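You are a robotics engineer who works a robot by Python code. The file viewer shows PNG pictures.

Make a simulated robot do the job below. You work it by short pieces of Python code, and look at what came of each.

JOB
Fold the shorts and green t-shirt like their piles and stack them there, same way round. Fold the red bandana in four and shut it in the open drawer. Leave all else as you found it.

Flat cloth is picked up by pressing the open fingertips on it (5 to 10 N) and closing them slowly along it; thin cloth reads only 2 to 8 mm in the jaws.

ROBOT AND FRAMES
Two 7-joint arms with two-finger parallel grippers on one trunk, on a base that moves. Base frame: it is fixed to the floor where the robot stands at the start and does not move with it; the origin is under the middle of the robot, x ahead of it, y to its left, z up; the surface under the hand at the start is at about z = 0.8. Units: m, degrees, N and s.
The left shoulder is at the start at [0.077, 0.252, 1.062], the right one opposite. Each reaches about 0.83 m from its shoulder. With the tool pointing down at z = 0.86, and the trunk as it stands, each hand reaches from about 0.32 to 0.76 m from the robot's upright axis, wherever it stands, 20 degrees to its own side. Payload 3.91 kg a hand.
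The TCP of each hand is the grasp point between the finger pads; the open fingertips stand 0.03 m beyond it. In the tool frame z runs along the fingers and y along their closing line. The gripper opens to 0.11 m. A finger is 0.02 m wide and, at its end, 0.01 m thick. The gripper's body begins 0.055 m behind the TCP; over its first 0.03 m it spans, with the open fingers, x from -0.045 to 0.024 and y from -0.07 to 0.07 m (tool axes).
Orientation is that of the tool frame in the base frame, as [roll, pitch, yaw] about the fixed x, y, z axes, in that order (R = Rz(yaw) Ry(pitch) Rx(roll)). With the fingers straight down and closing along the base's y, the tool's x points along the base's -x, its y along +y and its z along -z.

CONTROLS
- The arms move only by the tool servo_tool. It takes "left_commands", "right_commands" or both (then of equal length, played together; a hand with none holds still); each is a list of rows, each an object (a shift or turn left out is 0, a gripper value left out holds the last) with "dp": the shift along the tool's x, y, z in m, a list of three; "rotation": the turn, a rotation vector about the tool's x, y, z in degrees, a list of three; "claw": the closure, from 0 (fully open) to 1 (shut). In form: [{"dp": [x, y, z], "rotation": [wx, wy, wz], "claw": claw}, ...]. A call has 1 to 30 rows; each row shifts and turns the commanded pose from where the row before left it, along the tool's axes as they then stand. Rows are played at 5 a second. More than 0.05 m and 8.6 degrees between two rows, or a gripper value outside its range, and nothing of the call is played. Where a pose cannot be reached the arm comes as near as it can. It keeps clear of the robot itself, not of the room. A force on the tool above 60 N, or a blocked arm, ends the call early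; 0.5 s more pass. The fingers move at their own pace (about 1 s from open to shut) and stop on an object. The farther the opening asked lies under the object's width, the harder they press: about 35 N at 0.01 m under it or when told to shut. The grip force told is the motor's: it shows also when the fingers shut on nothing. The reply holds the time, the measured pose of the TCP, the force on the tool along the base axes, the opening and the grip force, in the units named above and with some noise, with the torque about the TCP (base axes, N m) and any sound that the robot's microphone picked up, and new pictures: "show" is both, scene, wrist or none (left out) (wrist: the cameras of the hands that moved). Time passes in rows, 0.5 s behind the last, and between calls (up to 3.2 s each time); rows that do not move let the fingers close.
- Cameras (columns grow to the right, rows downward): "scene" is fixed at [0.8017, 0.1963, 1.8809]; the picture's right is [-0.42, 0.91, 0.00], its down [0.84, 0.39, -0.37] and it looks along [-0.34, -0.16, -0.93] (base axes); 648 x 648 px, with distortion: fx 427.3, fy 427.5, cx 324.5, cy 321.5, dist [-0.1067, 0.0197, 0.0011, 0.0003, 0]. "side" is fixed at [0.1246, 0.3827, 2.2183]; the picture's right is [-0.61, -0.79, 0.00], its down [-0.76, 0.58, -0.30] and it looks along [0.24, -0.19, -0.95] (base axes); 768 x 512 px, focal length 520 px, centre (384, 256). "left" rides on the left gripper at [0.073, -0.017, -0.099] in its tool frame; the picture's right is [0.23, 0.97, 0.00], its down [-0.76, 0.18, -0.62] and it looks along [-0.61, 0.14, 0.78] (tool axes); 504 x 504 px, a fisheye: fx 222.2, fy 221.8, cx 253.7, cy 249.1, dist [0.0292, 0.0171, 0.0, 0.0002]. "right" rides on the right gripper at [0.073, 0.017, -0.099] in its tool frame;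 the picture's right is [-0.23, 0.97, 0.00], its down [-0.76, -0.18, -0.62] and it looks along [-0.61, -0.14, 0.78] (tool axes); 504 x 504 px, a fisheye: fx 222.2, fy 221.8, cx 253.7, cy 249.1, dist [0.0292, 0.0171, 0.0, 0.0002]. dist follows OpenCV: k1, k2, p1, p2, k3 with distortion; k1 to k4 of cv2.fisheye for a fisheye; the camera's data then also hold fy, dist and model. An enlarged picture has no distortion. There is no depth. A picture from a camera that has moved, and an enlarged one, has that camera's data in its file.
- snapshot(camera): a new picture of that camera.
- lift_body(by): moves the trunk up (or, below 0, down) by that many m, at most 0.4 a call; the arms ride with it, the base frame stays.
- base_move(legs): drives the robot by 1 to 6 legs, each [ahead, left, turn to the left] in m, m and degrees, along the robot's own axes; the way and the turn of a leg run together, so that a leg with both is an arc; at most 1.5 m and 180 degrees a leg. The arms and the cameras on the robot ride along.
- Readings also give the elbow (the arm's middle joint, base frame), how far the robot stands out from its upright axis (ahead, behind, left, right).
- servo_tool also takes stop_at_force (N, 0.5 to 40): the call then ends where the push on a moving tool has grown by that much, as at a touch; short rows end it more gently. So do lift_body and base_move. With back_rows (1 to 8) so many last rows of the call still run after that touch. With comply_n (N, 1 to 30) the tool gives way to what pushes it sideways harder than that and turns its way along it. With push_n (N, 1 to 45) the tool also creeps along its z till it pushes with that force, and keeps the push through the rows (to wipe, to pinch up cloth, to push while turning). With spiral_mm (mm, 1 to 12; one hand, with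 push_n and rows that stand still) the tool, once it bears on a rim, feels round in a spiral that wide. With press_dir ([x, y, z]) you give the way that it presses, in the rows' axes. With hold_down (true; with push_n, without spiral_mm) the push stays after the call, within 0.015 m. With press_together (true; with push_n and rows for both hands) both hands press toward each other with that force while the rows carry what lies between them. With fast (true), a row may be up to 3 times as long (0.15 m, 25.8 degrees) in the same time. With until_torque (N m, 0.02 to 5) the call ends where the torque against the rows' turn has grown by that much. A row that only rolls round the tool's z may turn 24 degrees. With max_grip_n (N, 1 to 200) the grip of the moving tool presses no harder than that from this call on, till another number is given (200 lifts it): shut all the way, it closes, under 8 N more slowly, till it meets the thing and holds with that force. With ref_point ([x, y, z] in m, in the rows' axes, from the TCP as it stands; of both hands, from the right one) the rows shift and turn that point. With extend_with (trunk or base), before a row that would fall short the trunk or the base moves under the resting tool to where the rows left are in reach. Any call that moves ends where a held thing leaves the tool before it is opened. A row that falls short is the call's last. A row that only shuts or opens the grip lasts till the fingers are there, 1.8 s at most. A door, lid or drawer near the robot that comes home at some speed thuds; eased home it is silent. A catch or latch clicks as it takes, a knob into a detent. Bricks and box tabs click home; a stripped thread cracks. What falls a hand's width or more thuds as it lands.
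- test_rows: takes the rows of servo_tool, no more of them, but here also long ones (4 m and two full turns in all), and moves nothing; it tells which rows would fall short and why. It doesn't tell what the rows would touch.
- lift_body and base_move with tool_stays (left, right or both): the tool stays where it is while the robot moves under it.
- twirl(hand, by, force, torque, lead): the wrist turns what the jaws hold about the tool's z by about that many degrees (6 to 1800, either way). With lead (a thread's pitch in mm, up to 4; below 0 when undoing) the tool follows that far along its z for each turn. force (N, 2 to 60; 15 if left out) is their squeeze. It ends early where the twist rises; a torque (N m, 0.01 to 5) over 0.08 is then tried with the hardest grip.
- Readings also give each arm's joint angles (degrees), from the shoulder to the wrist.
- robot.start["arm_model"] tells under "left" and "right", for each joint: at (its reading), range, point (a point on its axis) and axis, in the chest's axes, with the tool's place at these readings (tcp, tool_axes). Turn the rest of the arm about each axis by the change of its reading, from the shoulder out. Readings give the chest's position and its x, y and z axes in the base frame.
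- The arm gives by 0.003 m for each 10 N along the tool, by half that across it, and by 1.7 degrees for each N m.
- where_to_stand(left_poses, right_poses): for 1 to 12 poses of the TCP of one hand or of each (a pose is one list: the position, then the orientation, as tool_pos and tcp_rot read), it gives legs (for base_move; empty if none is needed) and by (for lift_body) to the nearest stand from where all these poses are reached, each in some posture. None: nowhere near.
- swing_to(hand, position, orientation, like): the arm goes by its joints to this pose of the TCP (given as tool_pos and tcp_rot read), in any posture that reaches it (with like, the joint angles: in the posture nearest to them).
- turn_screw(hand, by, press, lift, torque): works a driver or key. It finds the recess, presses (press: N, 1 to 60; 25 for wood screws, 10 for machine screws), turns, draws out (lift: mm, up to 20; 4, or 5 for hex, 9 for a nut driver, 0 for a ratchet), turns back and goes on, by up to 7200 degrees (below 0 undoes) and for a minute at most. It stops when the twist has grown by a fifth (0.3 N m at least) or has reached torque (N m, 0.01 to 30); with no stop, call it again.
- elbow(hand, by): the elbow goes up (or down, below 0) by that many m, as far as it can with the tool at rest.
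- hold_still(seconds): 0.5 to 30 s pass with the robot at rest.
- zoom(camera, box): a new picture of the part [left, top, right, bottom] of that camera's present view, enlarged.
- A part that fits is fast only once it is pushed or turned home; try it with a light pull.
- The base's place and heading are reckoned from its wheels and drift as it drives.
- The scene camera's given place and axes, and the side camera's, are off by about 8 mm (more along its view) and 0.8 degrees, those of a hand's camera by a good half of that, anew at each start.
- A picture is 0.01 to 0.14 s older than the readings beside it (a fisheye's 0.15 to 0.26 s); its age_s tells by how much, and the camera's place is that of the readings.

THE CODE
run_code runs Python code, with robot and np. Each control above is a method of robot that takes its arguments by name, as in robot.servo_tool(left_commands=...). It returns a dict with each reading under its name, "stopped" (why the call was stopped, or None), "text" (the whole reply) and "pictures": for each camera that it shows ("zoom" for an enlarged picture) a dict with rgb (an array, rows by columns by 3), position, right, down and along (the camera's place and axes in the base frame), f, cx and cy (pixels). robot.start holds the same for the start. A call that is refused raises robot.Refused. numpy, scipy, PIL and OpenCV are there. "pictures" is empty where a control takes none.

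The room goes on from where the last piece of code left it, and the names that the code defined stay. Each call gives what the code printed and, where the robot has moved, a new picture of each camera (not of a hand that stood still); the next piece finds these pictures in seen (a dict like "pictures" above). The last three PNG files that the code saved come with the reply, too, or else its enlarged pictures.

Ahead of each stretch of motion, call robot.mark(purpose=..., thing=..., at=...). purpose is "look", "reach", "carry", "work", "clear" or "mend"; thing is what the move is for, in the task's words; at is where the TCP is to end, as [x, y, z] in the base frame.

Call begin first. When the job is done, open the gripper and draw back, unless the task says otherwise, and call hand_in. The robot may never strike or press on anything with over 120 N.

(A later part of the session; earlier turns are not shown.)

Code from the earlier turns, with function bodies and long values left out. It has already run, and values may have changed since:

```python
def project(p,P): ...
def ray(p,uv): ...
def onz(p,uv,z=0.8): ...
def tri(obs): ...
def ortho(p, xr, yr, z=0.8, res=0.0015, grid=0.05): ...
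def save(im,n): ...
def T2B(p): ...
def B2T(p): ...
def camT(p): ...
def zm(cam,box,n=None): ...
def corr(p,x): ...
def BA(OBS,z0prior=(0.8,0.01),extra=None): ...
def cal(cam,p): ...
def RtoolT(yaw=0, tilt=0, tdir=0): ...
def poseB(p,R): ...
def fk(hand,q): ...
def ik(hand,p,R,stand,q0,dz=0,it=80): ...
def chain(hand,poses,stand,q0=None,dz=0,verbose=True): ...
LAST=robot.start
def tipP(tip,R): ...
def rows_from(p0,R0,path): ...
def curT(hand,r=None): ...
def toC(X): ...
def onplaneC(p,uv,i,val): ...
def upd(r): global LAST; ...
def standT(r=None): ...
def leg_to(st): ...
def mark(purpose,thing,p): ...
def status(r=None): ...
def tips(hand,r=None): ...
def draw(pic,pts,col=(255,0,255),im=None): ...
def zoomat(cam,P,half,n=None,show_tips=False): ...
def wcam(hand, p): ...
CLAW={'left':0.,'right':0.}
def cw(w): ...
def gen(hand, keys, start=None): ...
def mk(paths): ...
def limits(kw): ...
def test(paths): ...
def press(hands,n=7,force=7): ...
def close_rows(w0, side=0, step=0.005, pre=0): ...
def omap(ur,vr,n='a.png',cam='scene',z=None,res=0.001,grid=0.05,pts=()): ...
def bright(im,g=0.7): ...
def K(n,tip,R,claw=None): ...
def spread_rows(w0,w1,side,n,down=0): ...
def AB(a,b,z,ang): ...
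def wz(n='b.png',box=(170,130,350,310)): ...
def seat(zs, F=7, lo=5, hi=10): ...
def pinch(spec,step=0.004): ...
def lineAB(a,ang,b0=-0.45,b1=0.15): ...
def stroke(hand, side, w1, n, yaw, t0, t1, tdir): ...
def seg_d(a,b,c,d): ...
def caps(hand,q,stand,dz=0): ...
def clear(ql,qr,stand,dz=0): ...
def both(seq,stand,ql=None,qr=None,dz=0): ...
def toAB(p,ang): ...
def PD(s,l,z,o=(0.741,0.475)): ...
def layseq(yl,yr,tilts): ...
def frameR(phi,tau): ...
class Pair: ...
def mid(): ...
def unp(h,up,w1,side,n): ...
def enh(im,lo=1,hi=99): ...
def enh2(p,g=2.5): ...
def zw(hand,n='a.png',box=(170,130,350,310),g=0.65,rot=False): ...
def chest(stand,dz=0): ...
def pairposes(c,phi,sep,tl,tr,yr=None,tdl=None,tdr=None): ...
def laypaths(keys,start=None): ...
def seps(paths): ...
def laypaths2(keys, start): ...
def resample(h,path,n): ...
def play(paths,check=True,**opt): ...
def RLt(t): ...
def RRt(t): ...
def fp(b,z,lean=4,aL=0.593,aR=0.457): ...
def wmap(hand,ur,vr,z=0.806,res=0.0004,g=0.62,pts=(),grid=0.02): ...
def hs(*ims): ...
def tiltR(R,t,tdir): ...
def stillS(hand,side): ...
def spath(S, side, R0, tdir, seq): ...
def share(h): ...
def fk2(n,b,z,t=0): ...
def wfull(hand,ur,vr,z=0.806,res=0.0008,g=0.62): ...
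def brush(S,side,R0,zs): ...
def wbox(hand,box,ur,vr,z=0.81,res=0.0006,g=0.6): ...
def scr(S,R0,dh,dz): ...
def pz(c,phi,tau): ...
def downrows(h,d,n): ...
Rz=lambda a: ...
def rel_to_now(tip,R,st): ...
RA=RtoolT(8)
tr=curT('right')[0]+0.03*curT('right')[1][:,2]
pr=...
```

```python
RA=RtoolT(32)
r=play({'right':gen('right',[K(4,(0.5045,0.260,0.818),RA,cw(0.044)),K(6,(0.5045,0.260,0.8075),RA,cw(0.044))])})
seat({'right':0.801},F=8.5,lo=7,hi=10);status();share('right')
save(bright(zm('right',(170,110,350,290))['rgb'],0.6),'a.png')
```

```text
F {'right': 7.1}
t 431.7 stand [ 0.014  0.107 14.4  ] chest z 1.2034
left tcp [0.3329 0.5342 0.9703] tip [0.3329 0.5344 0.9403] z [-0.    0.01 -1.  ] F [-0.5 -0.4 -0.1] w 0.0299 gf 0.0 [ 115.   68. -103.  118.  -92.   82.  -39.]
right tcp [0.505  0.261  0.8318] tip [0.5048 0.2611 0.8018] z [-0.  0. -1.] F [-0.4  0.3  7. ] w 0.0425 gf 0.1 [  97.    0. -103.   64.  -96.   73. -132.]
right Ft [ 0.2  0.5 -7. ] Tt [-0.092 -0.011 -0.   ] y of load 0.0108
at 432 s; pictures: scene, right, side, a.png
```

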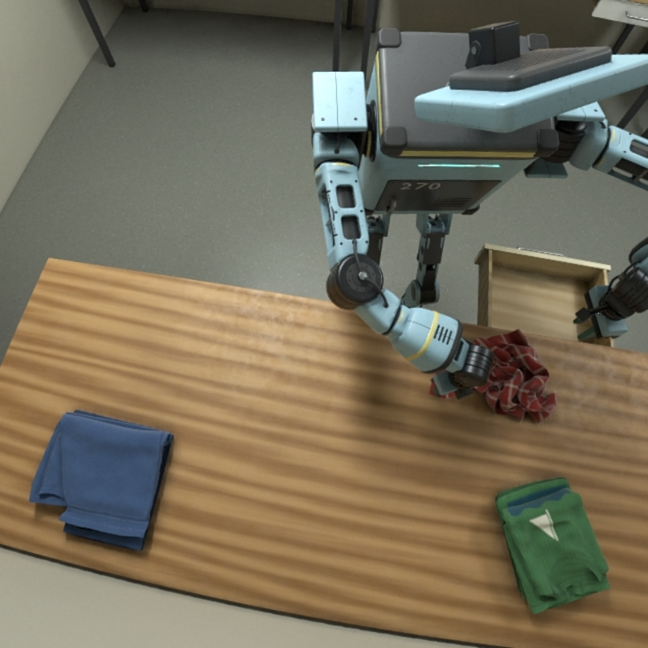

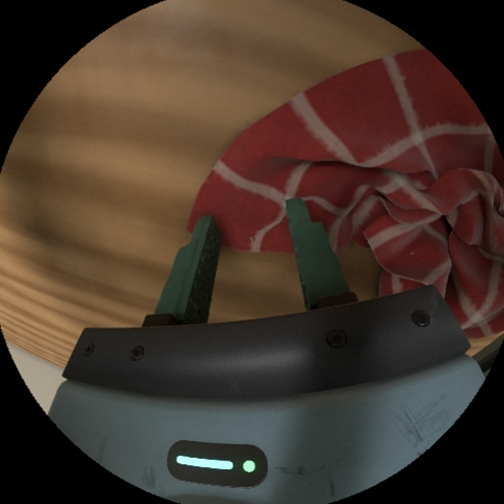

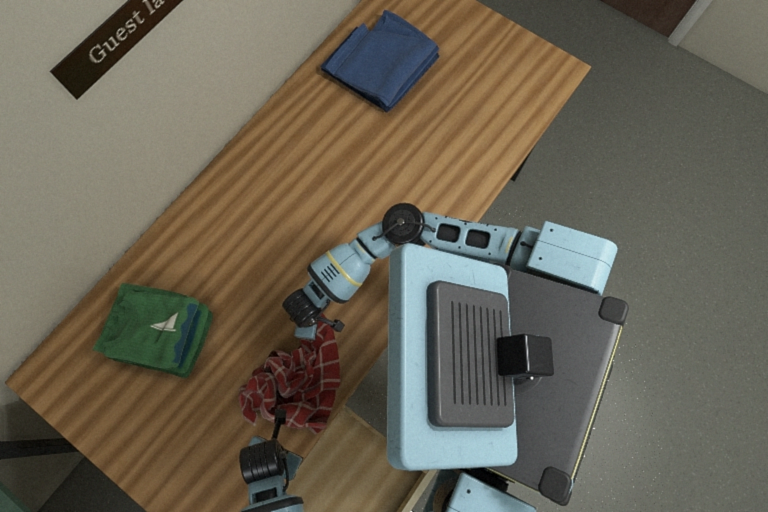

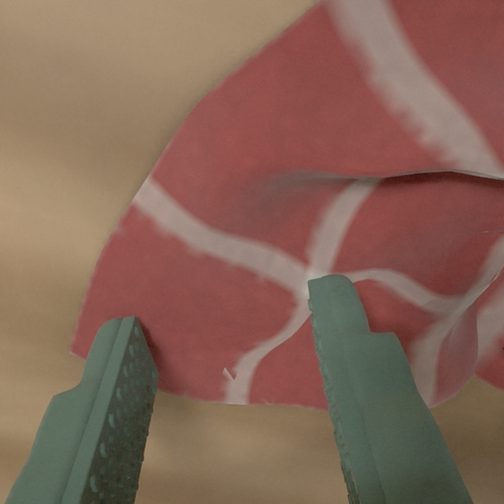

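```python
rows=close_rows(LAST['right_grip_width'],0,0.004)
for q in rows[:5]: q['dp'][2]=0.0001
r=upd(robot.servo_tool(right_commands=rows));CLAW['right']=1.0;status()
save(bright(zm('right',(170,110,350,290))['rgb'],0.6),'a.png')
```

```text
t 435.9 stand [ 0.014  0.107 14.4  ] chest z 1.2034
left tcp [0.3329 0.5344 0.9708] tip [0.3329 0.5346 0.9408] z [-0.    0.01 -1.  ] F [-0.4 -0.4  0.1] w 0.0299 gf 0.1 [ 115.   68. -102.  118.  -92.   82.  -39.]
right tcp [0.5044 0.2615 0.8317] tip [0.5045 0.2614 0.8017] z [ 0. -0. -1.] F [-1.   1.3  8.2] w 0.0 gf 27.4 [  97.    0. -103.   64.  -96.   73. -132.]
at 436 s; pictures: scene, right, side, a.png
```

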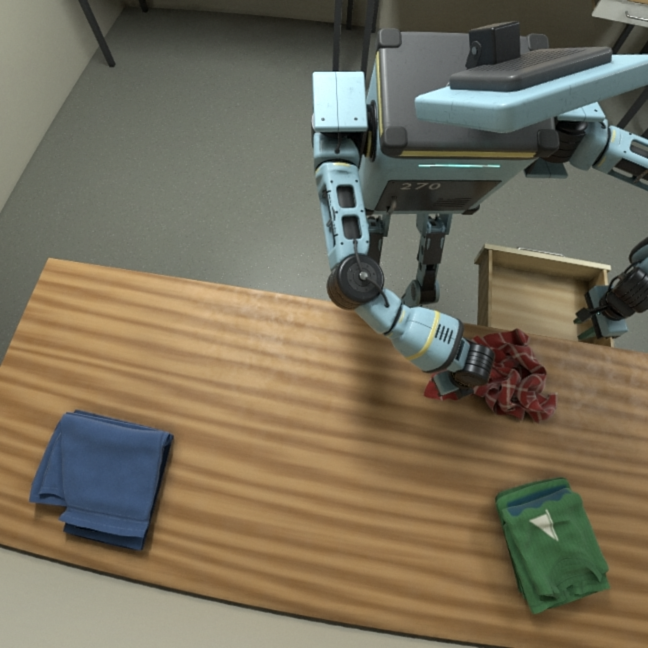

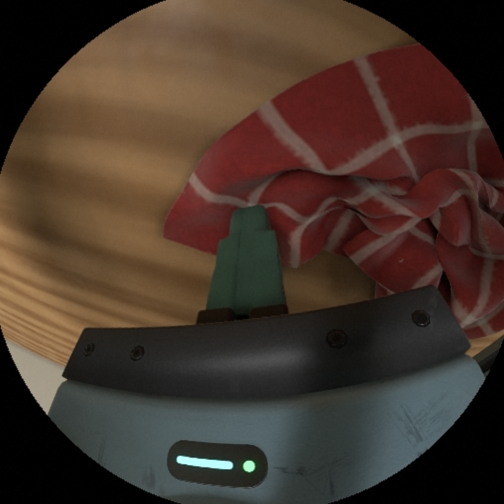

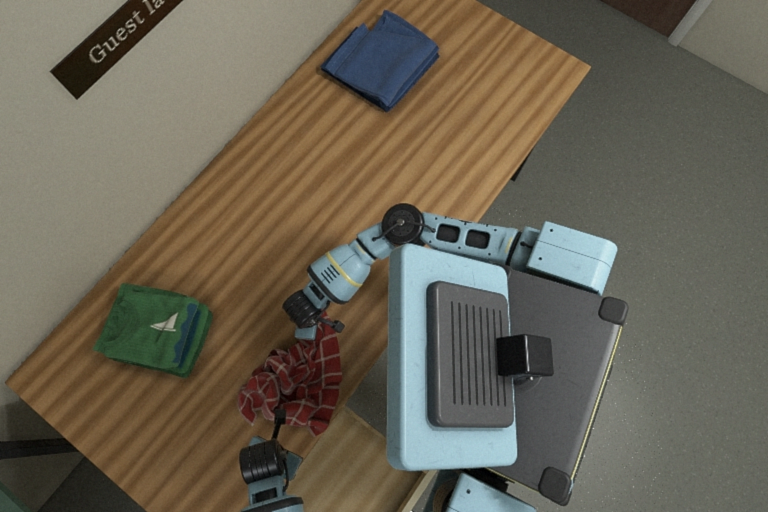

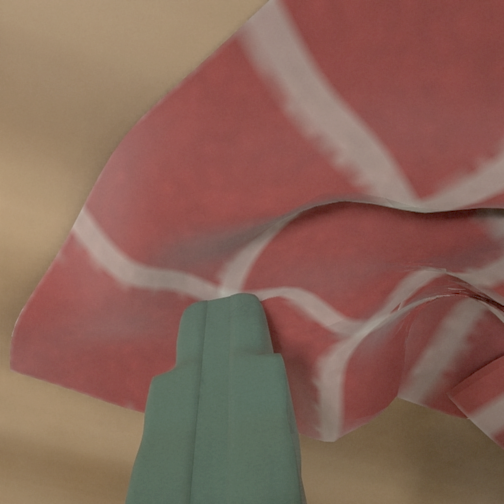

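```python
tr=curT('right')[0]+0.03*curT('right')[1][:,2]
r=play({'right':gen('right',[K(2,tr+[0,-0.001,0.014],curT('right')[1],cw(0.012)),K(6,tr+[0.002,-0.018,0.022],RtoolT(40),cw(0.055))])});status()
def ftT(h):
    R=curT(h)[1];return R.T@B2T(LAST[h+'_contact_force']),R.T@B2T(LAST[h+'_ft_torque'])
print(ftT('right'),ftT('left'))
save(hs(bright(zm('right',(150,100,370,320))['rgb'],0.6),wbox('right',(120,70,400,350),(0.40,0.58),(0.17,0.37),z=0.803,res=0.0004,g=0.7)),'a.png')
p,im=omap((0.30,0.62),(0.16,0.58),n=None,z=0.81,res=0.0007,cam='side');save(bright(im,0.7),'b.png')
```

```text
t 437.4 stand [ 0.014  0.107 14.4  ] chest z 1.2033
left tcp [0.3334 0.5345 0.9707] tip [0.3334 0.5347 0.9407] z [-0.    0.01 -1.  ] F [-0.3 -0.4  0. ] w 0.0299 gf 0.1 [ 115.   68. -102.  118.  -92.   82.  -39.]
right tcp [0.508  0.2422 0.85  ] tip [0.5078 0.2421 0.82  ] z [-0.01 -0.   -1.  ] F [-0.3  0.6 -0.4] w 0.0554 gf 0.0 [  99.    4. -102.   69.  -95.   74. -139.]
(array([-0.1868,  0.6128,  0.3995]), array([0.1029, 0.0259, 0.0209])) (array([ 0.3278,  0.4272, -0.003 ]), array([ 0.065 , -0.0312, -0.0104]))
at 437 s; pictures: scene, right, side, a.png, b.png
```

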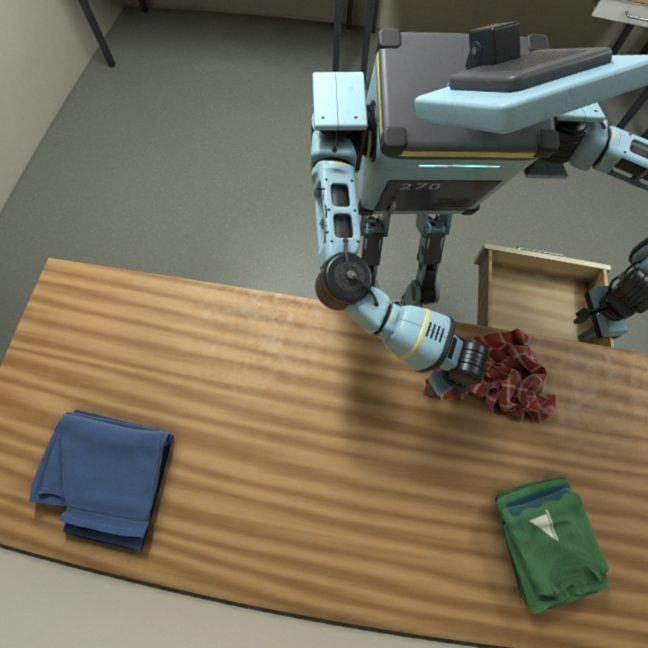

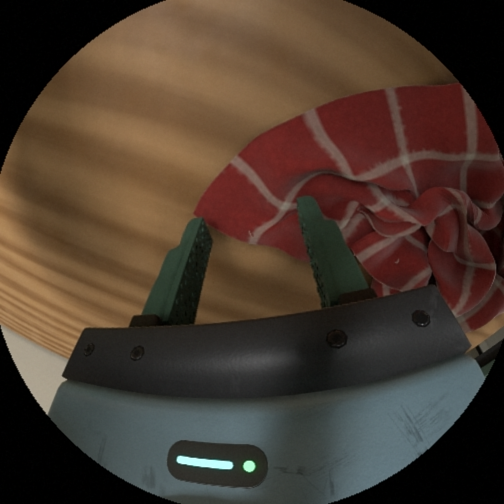

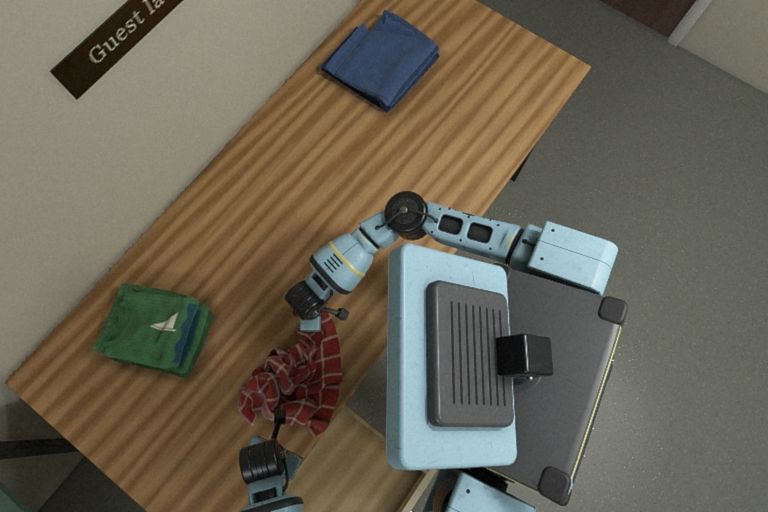

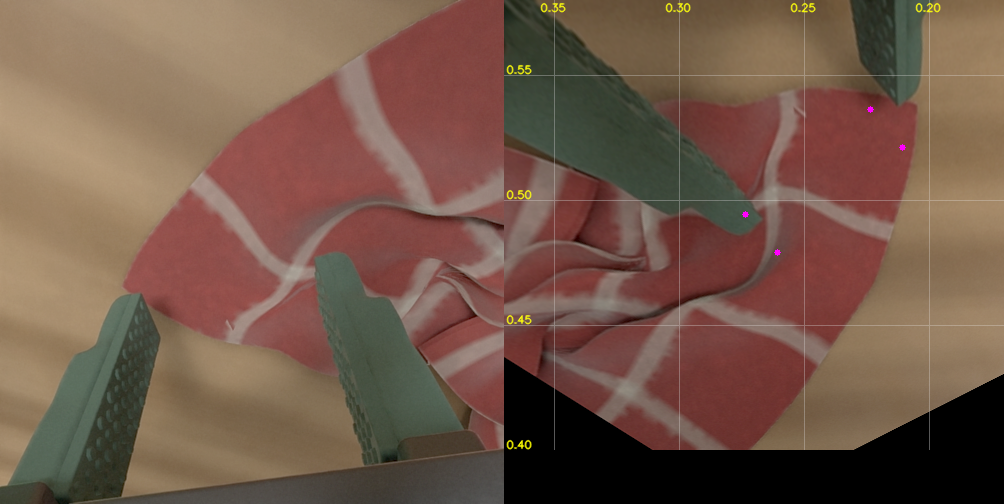

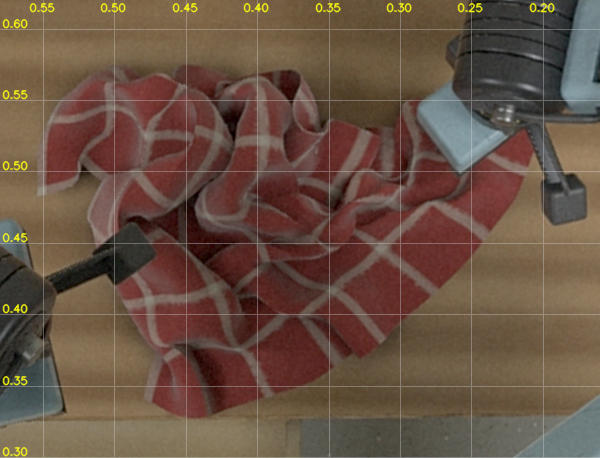

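```python
ZERO={}
def zero(*hands):
    for h in hands: ZERO[h]=ftT(h)
def loady(h):
    F,T=ftT(h);F=F-ZERO[h][0];T=T-ZERO[h][1];N=-F[2]
    return N,(T[0]+0.03*F[1])/min(F[2],-1)/(LAST[h+'_grip_width']/2+0.005)
def level(hands,F=8.5,want=None,tol=0.3,it=5):
    # rock about the middle of the fingertips till both pads share the load (want: -1..1 toward tool +y)
    want=want or {}
    for _ in range(it):
        st={h:loady(h) for h in hands};print({h:np.round(v,2) for h,v in st.items()})
        if all(abs(y-want.get(h,0))<tol and abs(N-F)<1.8 for h,(N,y) in st.items()):break
        kw={}
        for h,(N,y) in st.items():
            e=np.clip(y,-1,1)-want.get(h,0) if N>2.5 else 0
            a=0 if abs(e)<tol*0.6 else -e*(1.3 if abs(y)>0.85 else 0.9)
            half=LAST[h+'_grip_width']/2+0.005
            dz=float(np.clip((F-N)/3000,-0.003,0.003))+(abs(np.radians(a))*half*0.5 if abs(y)>0.85 else 0)
            kw[h+'_commands']=[{'dp':[0,float(0.03*np.radians(a)),dz],'rotation':[float(a),0,0]}]
        upd(robot.servo_tool(**kw))
RA=RtoolT(0)
r=play({'right':gen('right',[K(5,(0.5215,0.2475,0.817),RA,cw(0.05)),K(7,(0.5215,0.2475,0.8085),RA,cw(0.05))])})
zero('right');print(ZERO)
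seat({'right':0.801},F=8.5,lo=5,hi=12);level(['right']);status()
save(bright(zm('right',(170,110,350,290))['rgb'],0.6),'a.png')
```

```text
{'right': (array([0.1849, 0.465 , 0.2994]), array([ 0.0711, -0.0324,  0.0098]))}
F {'right': 6.6}
{'right': array([6.6 , 0.97])}
{'right': array([ 9.29, -1.1 ])}
{'right': array([9.5, 1. ])}
{'right': array([10.02, -0.99])}
{'right': array([9.3, 1. ])}
t 442.7 stand [ 0.014  0.107 14.4  ] chest z 1.2029
left tcp [0.3329 0.5345 0.9707] tip [0.3329 0.5347 0.9407] z [-0.    0.01 -1.  ] F [-0.4 -0.6  0. ] w 0.0299 gf 0.0 [ 115.   68. -102.  118.  -92.   82.  -39.]
right tcp [0.5209 0.2471 0.8319] tip [0.521  0.2478 0.8019] z [ 0.01  0.02 -1.  ] F [1.  2.2 8.9] w 0.0492 gf 0.0 [  96.    3. -101.   64.  -98.   72. -102.]
at 443 s; pictures: scene, right, side, a.png
```

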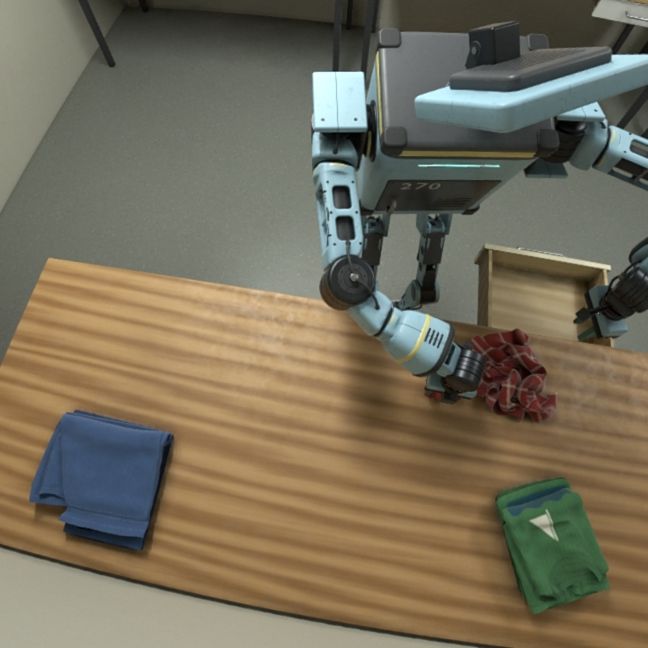

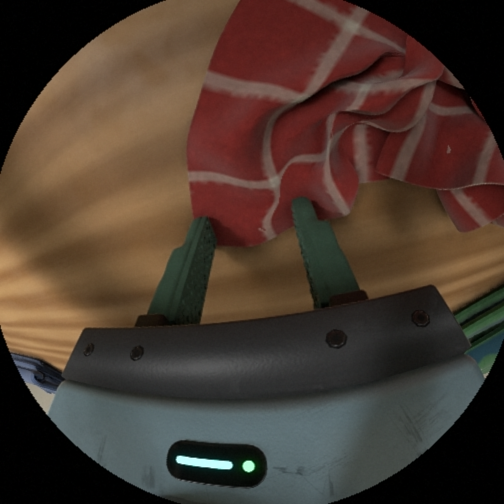

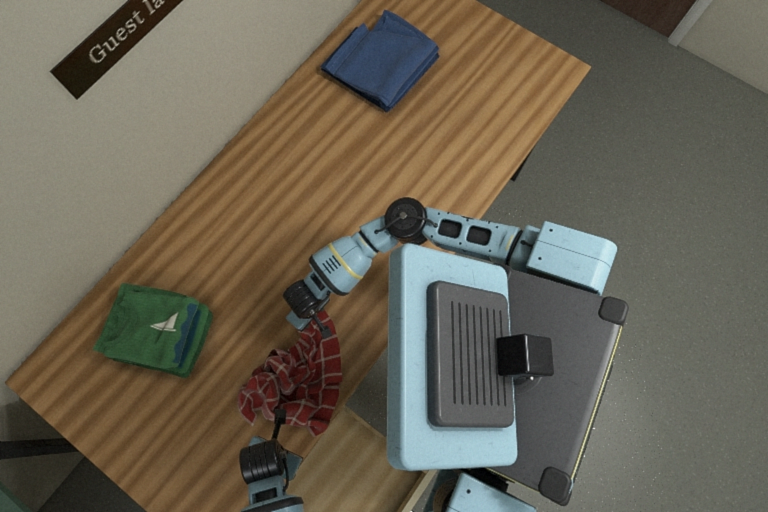

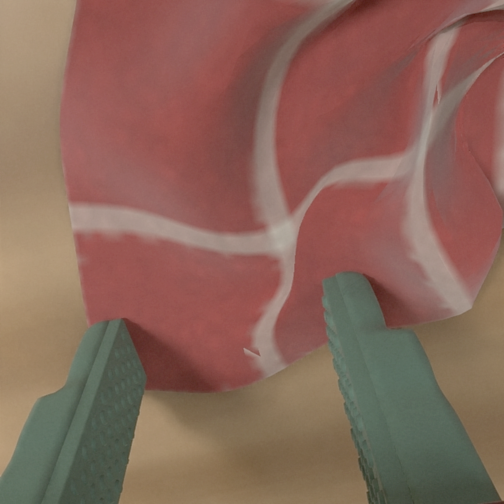

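```python
def level(hands,F=8.5,want=None,tol=0.35,it=3):
    want=want or {};g={h:0.65 for h in hands};prev={}
    for k in range(it+1):
        st={h:loady(h) for h in hands};print({h:np.round(v,2) for h,v in st.items()})
        if k==it or all(abs(y-want.get(h,0))<tol and abs(N-F)<2 for h,(N,y) in st.items()):break
        kw={}
        for h,(N,y) in st.items():
            e=np.clip(y,-1,1)-want.get(h,0) if N>2.5 else 0
            if h in prev and prev[h]*e<0:g[h]*=0.55
            prev[h]=e
            a=0 if abs(e)<tol else -e*(g[h] if abs(y)>0.85 else min(g[h],0.42))
            dz=float(np.clip((F-N)/3000,-0.003,0.003))
            kw[h+'_commands']=[{'dp':[0,float(0.03*np.radians(a)),dz],'rotation':[float(a),0,0]}]
        upd(robot.servo_tool(**kw))
level(['right'],F=9);status()
```

```text
{'right': array([ 9.14, -1.06])}
{'right': array([8.01, 0.58])}
{'right': array([ 8.31, -0.1 ])}
t 443.4 stand [ 0.014  0.107 14.4  ] chest z 1.2029
left tcp [0.333  0.5342 0.9708] tip [0.3329 0.5344 0.9408] z [-0.    0.01 -1.  ] F [-0.3 -0.7  0.1] w 0.0299 gf 0.3 [ 115.   68. -102.  118.  -92.   82.  -39.]
right tcp [0.5208 0.2477 0.8317] tip [0.521  0.2482 0.8017] z [ 0.01  0.01 -1.  ] F [-0.2 -0.8  8. ] w 0.0493 gf 0.1 [  96.    3. -101.   64.  -98.   73. -102.]
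at 443 s; pictures: scene, side
```

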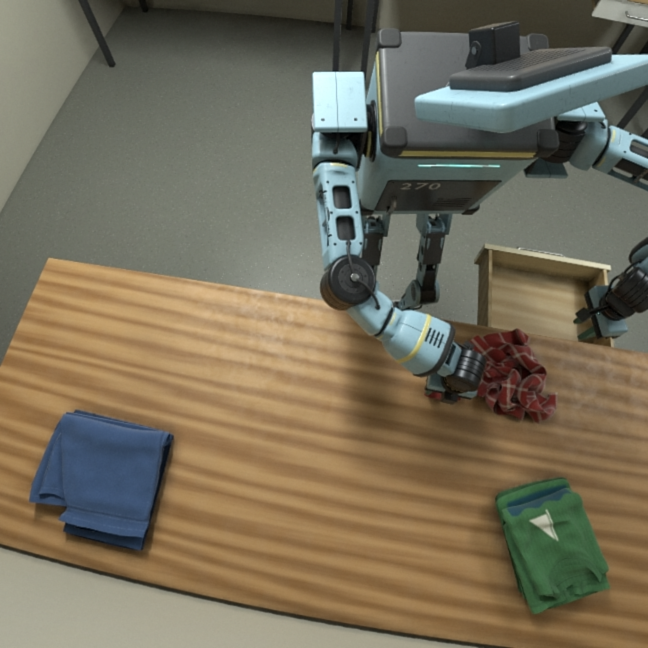

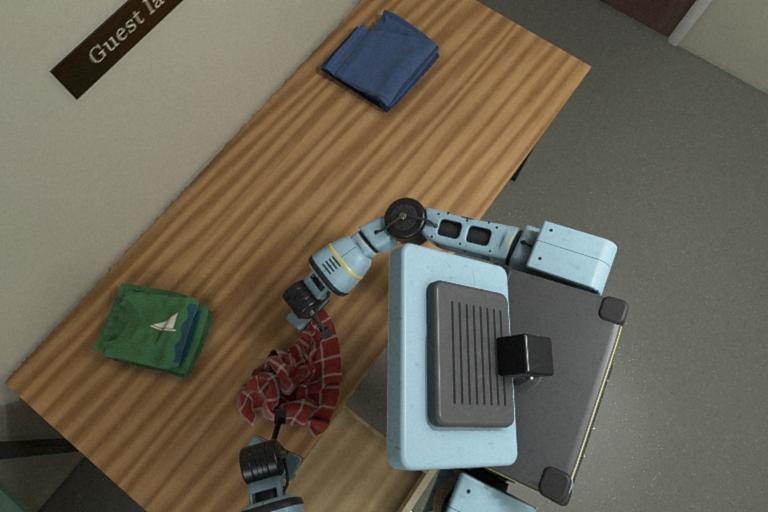

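```python
r=pinch({'right':0});status()
save(bright(zm('right',(170,110,350,290))['rgb'],0.6),'a.png')
```

```text
t 453.0 stand [ 0.014  0.107 14.4  ] chest z 1.2029
left tcp [0.333  0.5345 0.9707] tip [0.333  0.5347 0.9407] z [-0.    0.01 -1.  ] F [-0.3 -0.6  0.2] w 0.0299 gf 0.0 [ 115.   68. -102.  118.  -92.   82.  -39.]
right tcp [0.5207 0.2478 0.8318] tip [0.5209 0.2484 0.8018] z [ 0.01  0.02 -1.  ] F [0.8 1.4 8. ] w 0.0023 gf 35.5 [  96.    3. -101.   64.  -98.   72. -102.]
at 453 s; pictures: scene, right, side, a.png
```

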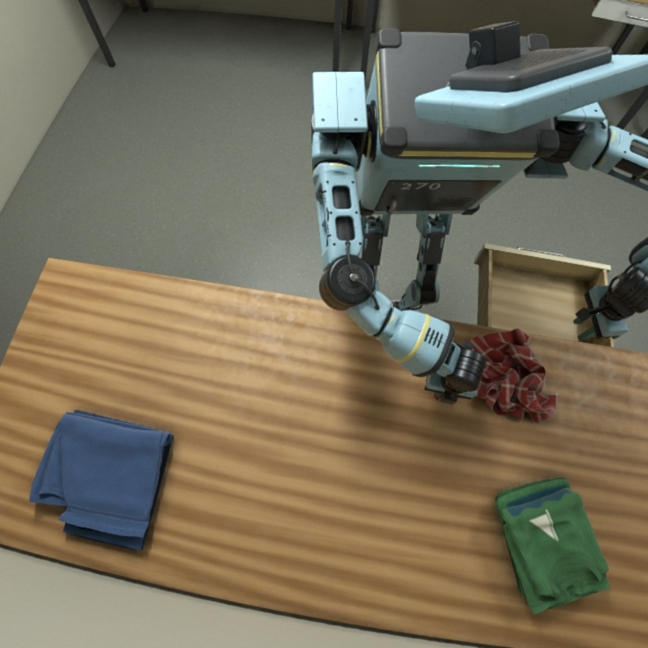

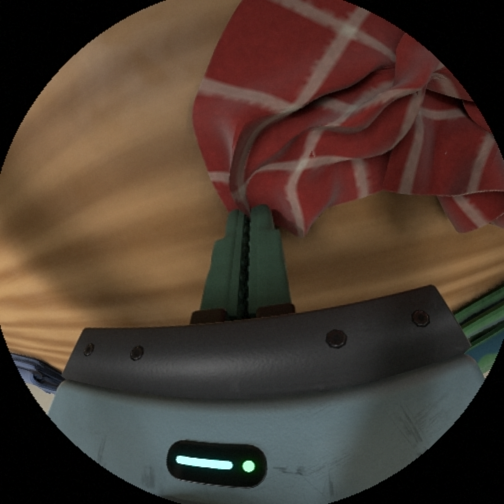

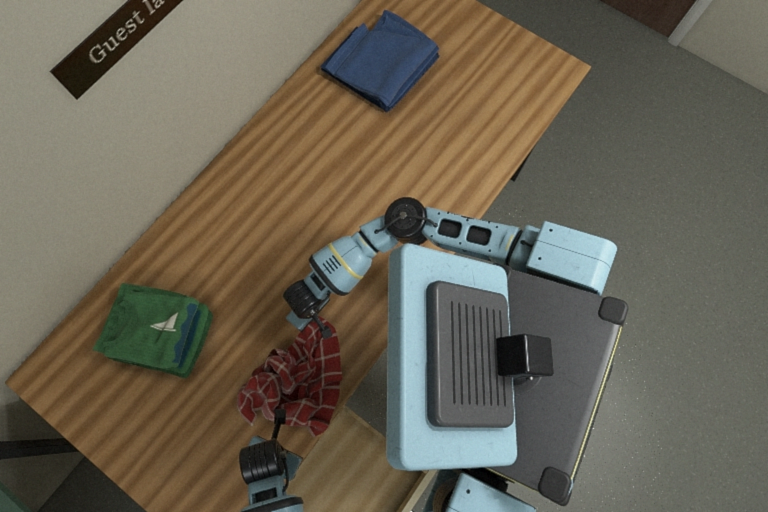

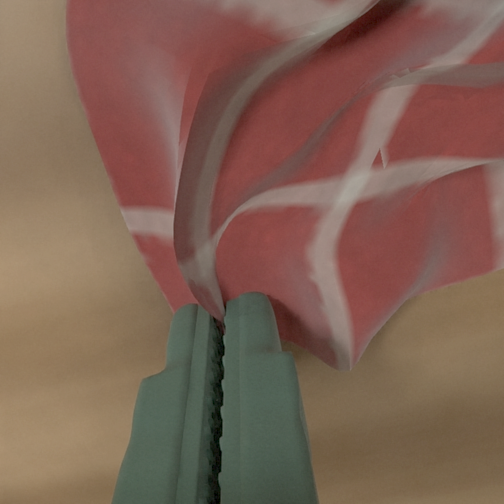

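```python
mark('work','red bandana',(0.50,-0.03,0.89))
tr=curT('right')[0]+0.03*curT('right')[1][:,2]
r=play({'right':gen('right',[K(2,tr+[0,-0.006,0.016],curT('right')[1],1.0),K(8,(0.512,0.13,0.87),RtoolT(-32)),K(17,(0.50,-0.025,0.86),RtoolT(-66))])});status()
p,im=omap((0.28,0.66),(-0.08,0.58),n=None,z=0.81,res=0.0008);p2,im2=omap((0.28,0.66),(-0.08,0.58),n=None,z=0.81,res=0.0008,cam='side');save(np.vstack([bright(im,0.7),bright(im2,0.7)]),'b.png')
save(bright(zm('left',(170,0,390,200))['rgb'],0.6),'a.png')
```

```text
t 456.8 stand [ 0.014  0.107 14.4  ] chest z 1.2038
left tcp [0.3333 0.5344 0.9705] tip [0.3333 0.5346 0.9405] z [-0.    0.01 -1.  ] F [-0.3 -0.4  0.1] w 0.0299 gf 0.0 [ 115.   68. -103.  118.  -92.   82.  -39.]
right tcp [ 0.4997 -0.0253  0.8875] tip [ 0.4996 -0.0254  0.8575] z [-0.   -0.01 -1.  ] F [-0.2  0.5 -0.5] w 0.0023 gf 34.7 [ 103.   51. -102.  111. -101.   76.  -38.]
at 457 s; pictures: scene, right, side, b.png, a.png
```

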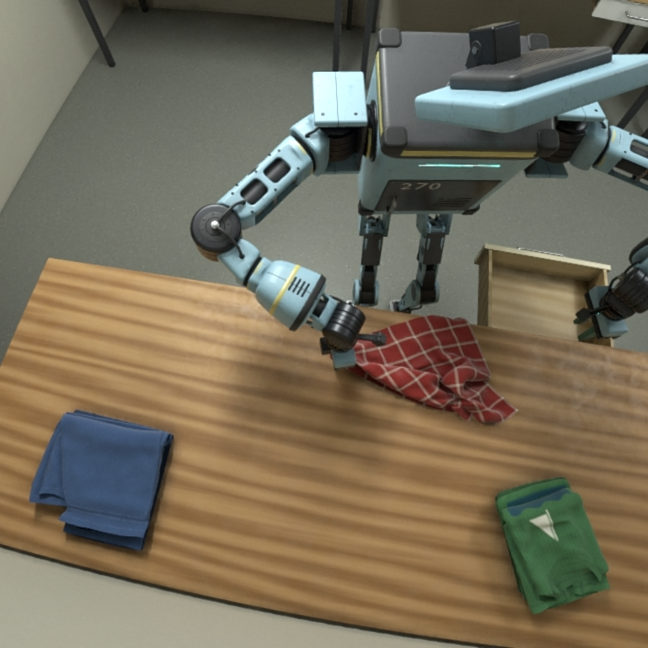

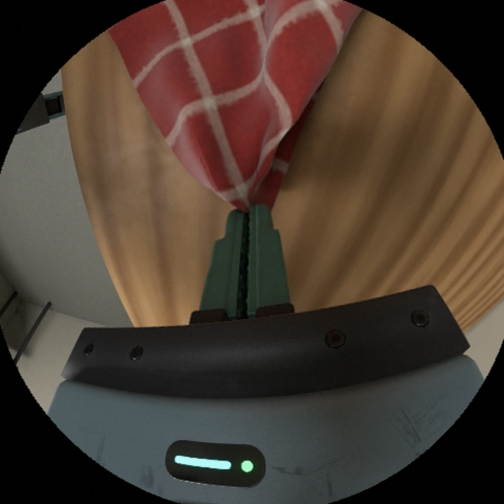

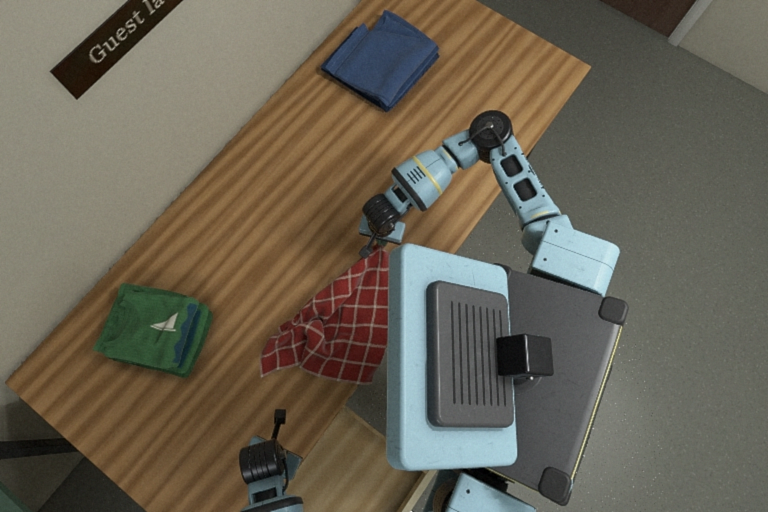

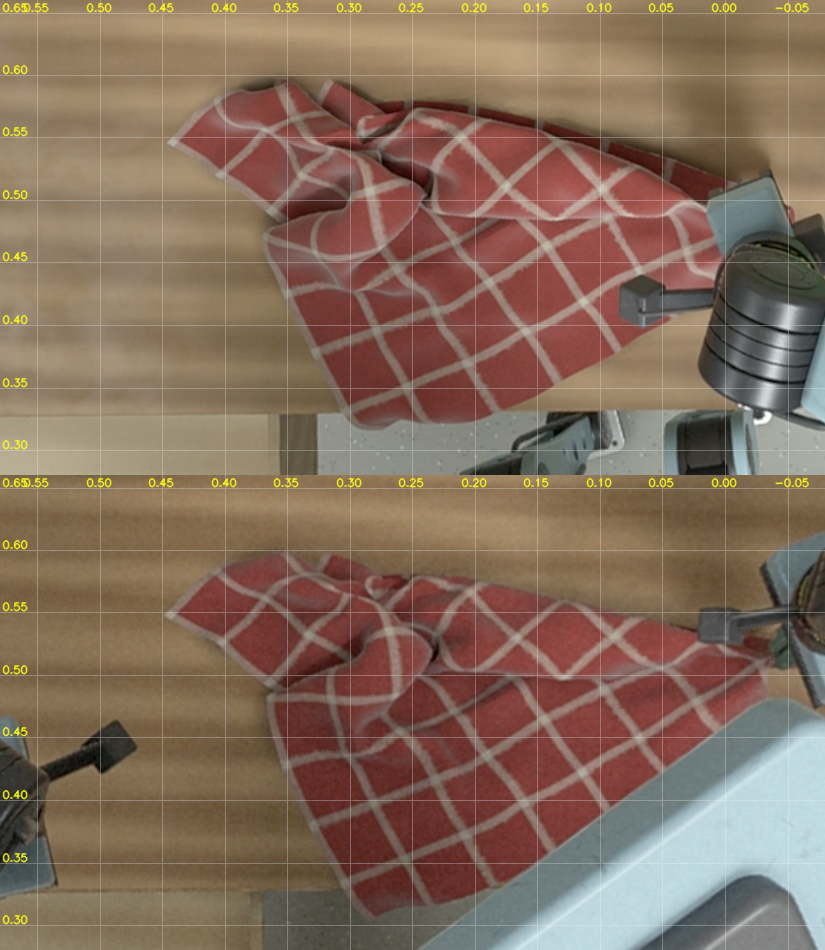

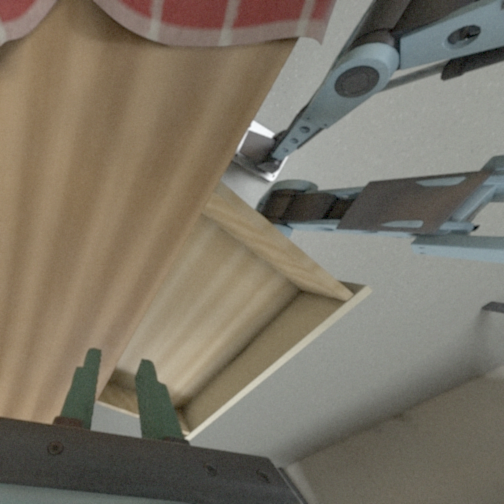

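```python
mark('work','red bandana',(0.71,-0.07,0.875))
pr=gen('right',[K(15,(0.705,-0.065,0.845),RtoolT(-44))])
pl=gen('left',[K(15,(0.375,0.27,0.895),RtoolT(132),cw(0.05))])
r=play({'left':pl,'right':pr});status()
p,im=omap((0.30,0.80),(-0.12,0.48),n=None,z=0.806,res=0.0008);save(bright(im,0.7),'b.png')
save(hs(bright(zm('left',(130,30,390,290))['rgb'],0.6),wbox('left',(100,10,400,330),(0.29,0.51),(0.10,0.34),z=0.803,res=0.00044,g=0.7)),'a.png')
```

```text
t 460.4 stand [ 0.014  0.107 14.4  ] chest z 1.2033
left tcp [0.3749 0.2698 0.9248] tip [0.3748 0.27   0.8948] z [-0.  0. -1.] F [-0.2 -0.4  0. ] w 0.0505 gf 0.0 [ 107.   26. -101.  114.  -98.   80.   26.]
right tcp [ 0.7046 -0.0648  0.8742] tip [ 0.7046 -0.0648  0.8442] z [-0. -0. -1.] F [-0.5  0.5 -0.2] w 0.0023 gf 35.3 [ 100.   33.  -96.   52.  -89.   75. -102.]
at 461 s; pictures: scene, right, left, side, b.png, a.png
```

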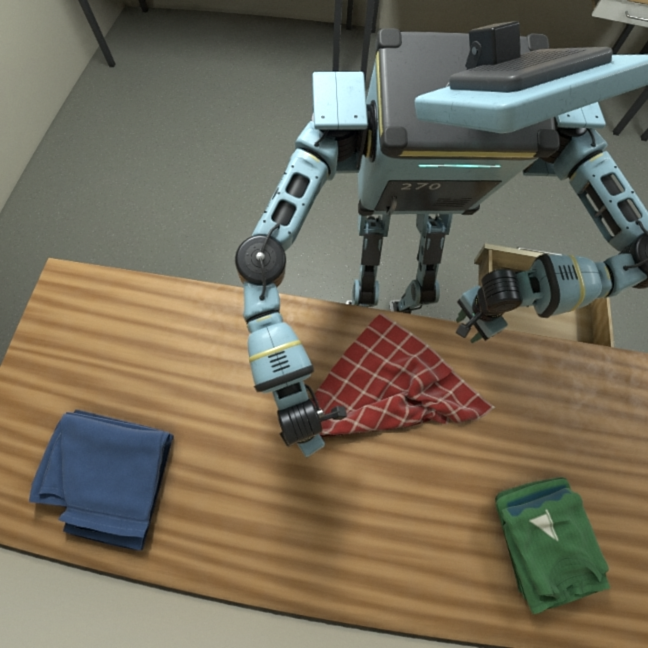

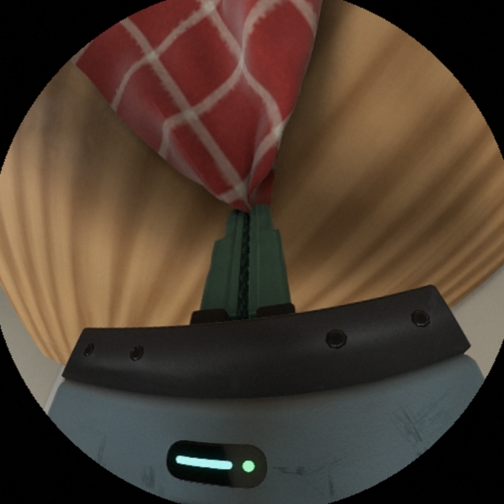

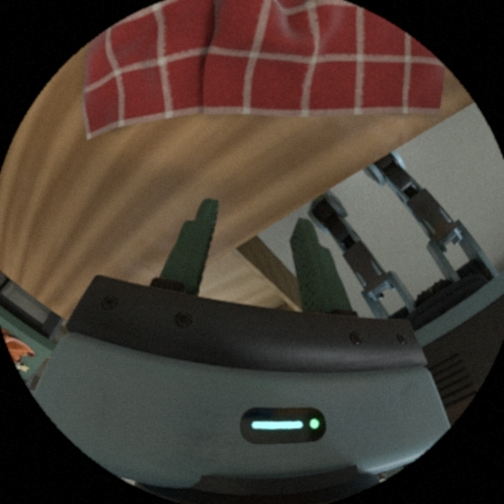

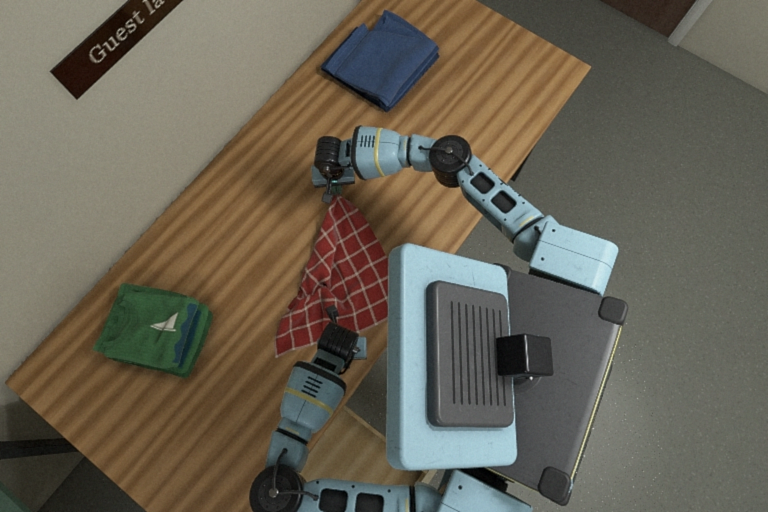

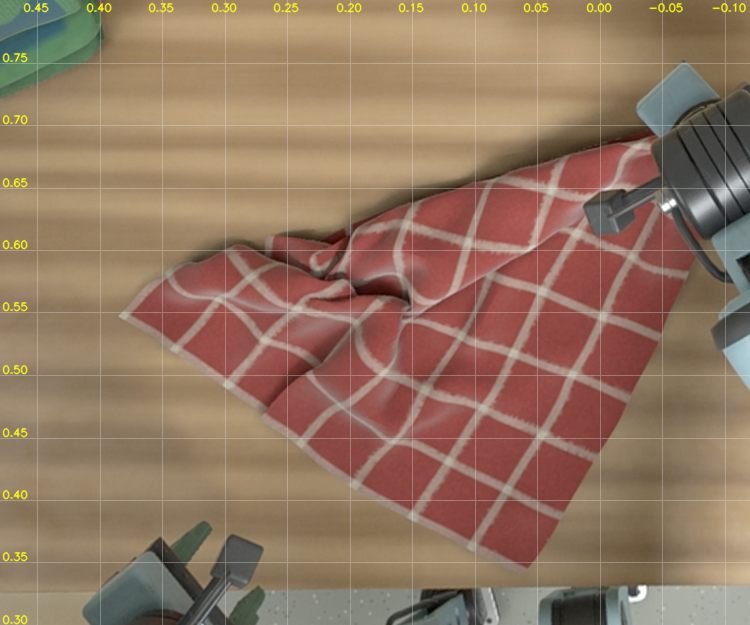

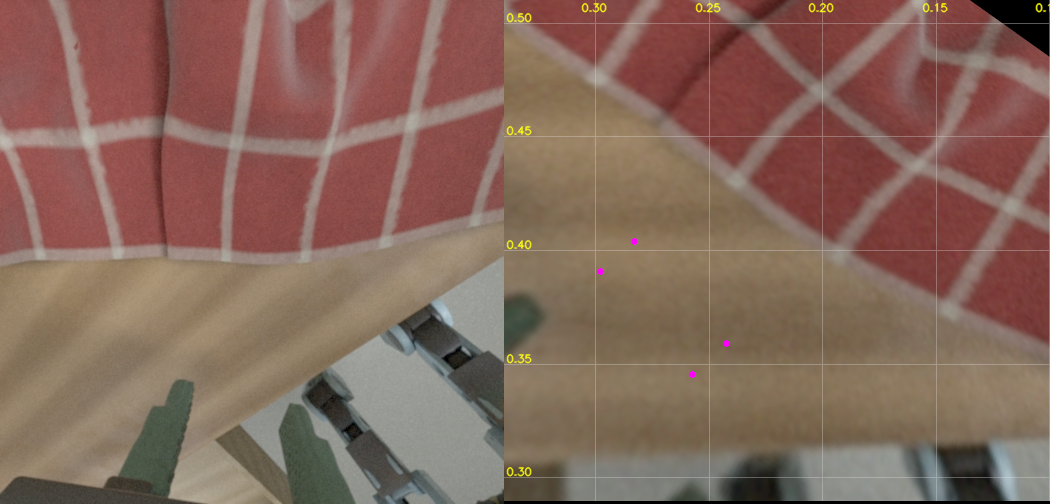

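```python
mark('reach','red bandana',(0.366,0.078,0.832))
RB=RtoolT(151)
pl=gen('left',[K(12,(0.368,0.085,0.832),RB,cw(0.05))])
both([(pl[i][:2],curT('right')) for i in (3,7,11)]+[(tipP((0.366,0.07,0.802),RB),curT('right'))],standT(),dz=0.13)
r=play({'left':pl});status()
save(hs(bright(zm('left',(150,100,370,320))['rgb'],0.6),wbox('left',(120,70,400,350),(0.29,0.49),(-0.02,0.18),z=0.802,res=0.0004,g=0.7)),'a.png')
```

```text
L [0.37 0.22 0.91] 0.000 [ 104   17 -101  110 -100   80   38] R [ 0.7  -0.06  0.87] 0.000 [ 100   33  -97   53  -89   75 -102] (np.float64(0.247), 'cam', 'cam')
L [0.37 0.13 0.88] 0.000 [  99    3 -102  100 -103   80   51] R [ 0.7  -0.06  0.87] 0.000 [ 100   33  -97   53  -89   75 -102] (np.float64(0.206), 'cam', 'cam')
L [0.37 0.09 0.86] 0.000 [  97   -5 -102   93 -104   80   57] R [ 0.7  -0.06  0.87] 0.000 [ 100   33  -97   53  -89   75 -102] (np.float64(0.182), 'fore', 'upper')
L [0.37 0.07 0.83] 0.000 [  93   -8 -105   88 -106   78   57] R [ 0.7  -0.06  0.87] 0.000 [ 100   33  -97   53  -89   75 -102] (np.float64(0.182), 'fore', 'upper')
t 463.4 stand [ 0.014  0.107 14.4  ] chest z 1.2039
left tcp [0.3684 0.0847 0.8632] tip [0.3686 0.0846 0.8332] z [ 0.01 -0.   -1.  ] F [-0.1 -0.6 -0.1] w 0.0505 gf 0.0 [  96.   -5. -102.   93. -104.   80.   57.]
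right tcp [ 0.7046 -0.0648  0.8745] tip [ 0.7046 -0.0648  0.8445] z [ 0.  0. -1.] F [-0.5  0.7 -0.2] w 0.0023 gf 34.1 [ 100.   32.  -96.   52.  -89.   75. -102.]
at 463 s; pictures: scene, left, side, a.png
```

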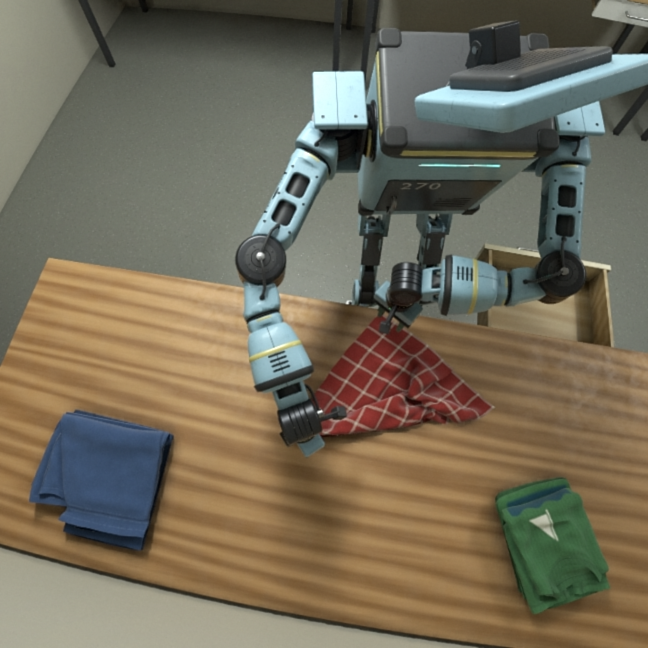

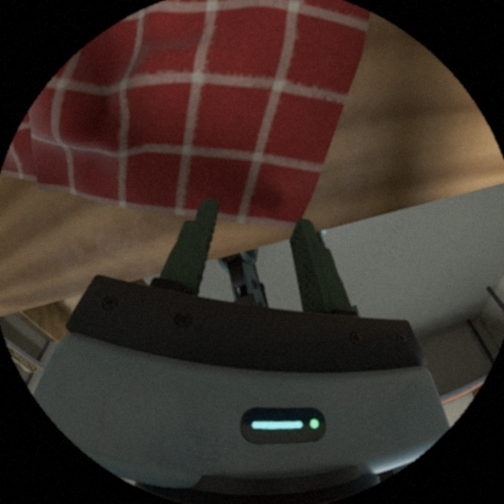

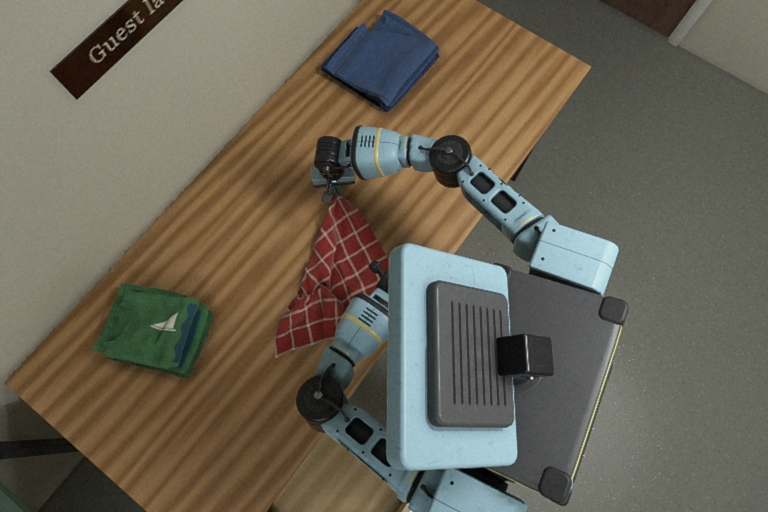

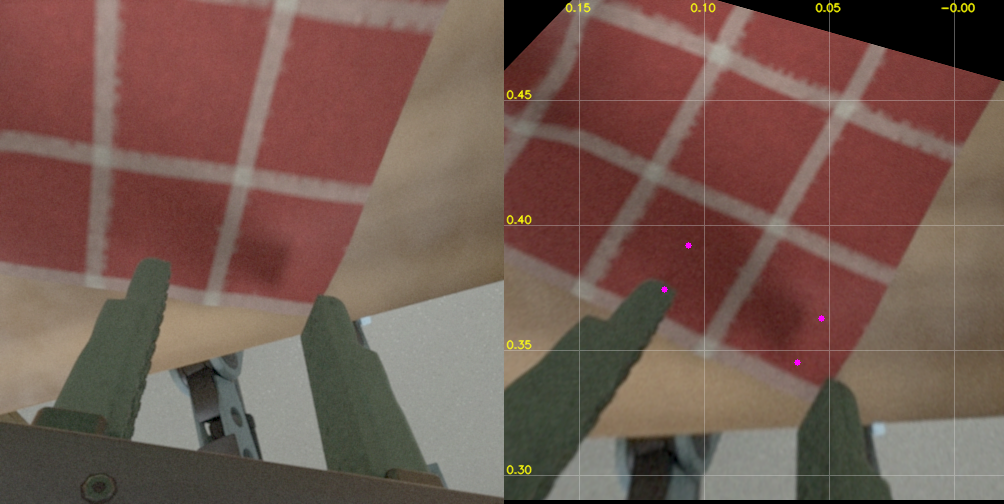

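```python
RB=RtoolT(152.5)
r=play({'left':gen('left',[K(5,(0.369,0.082,0.807),RB)])})
zero('left');seat({'left':0.7995},F=8.5,lo=5,hi=12);level(['left'],F=9);status()
N,y=loady('left')
if abs(y)<0.45 and N>6:
    r=pinch({'left':0});status()
save(bright(zm('left',(170,110,350,290))['rgb'],0.6),'a.png')
```

```text
F {'left': 7.4}
{'left': array([ 7.4 , -0.22])}
t 466.1 stand [ 0.014  0.107 14.4  ] chest z 1.2039
left tcp [0.369  0.0812 0.8302] tip [0.369  0.0813 0.8002] z [-0.  0. -1.] F [-0.8  0.   7.9] w 0.0499 gf 0.4 [  93.   -6. -105.   89. -107.   78.   57.]
right tcp [ 0.7042 -0.0646  0.8744] tip [ 0.7043 -0.0646  0.8444] z [ 0.  0. -1.] F [-0.3  0.5 -0.3] w 0.0023 gf 35.1 [ 100.   32.  -97.   52.  -89.   75. -102.]
t 484.9 stand [ 0.014  0.107 14.4  ] chest z 1.2039
left tcp [0.3689 0.0809 0.8299] tip [0.3689 0.0809 0.7999] z [-0. -0. -1.] F [ 0.4 -0.5  7.3] w 0.0022 gf 35.0 [  93.   -6. -105.   89. -107.   77.   57.]
right tcp [ 0.7043 -0.0649  0.8747] tip [ 0.7044 -0.0649  0.8447] z [ 0.  0. -1.] F [-0.3  0.5 -0.2] w 0.0023 gf 34.7 [ 100.   32.  -96.   52.  -89.   75. -102.]
at 485 s; pictures: scene, left, side, a.png
```

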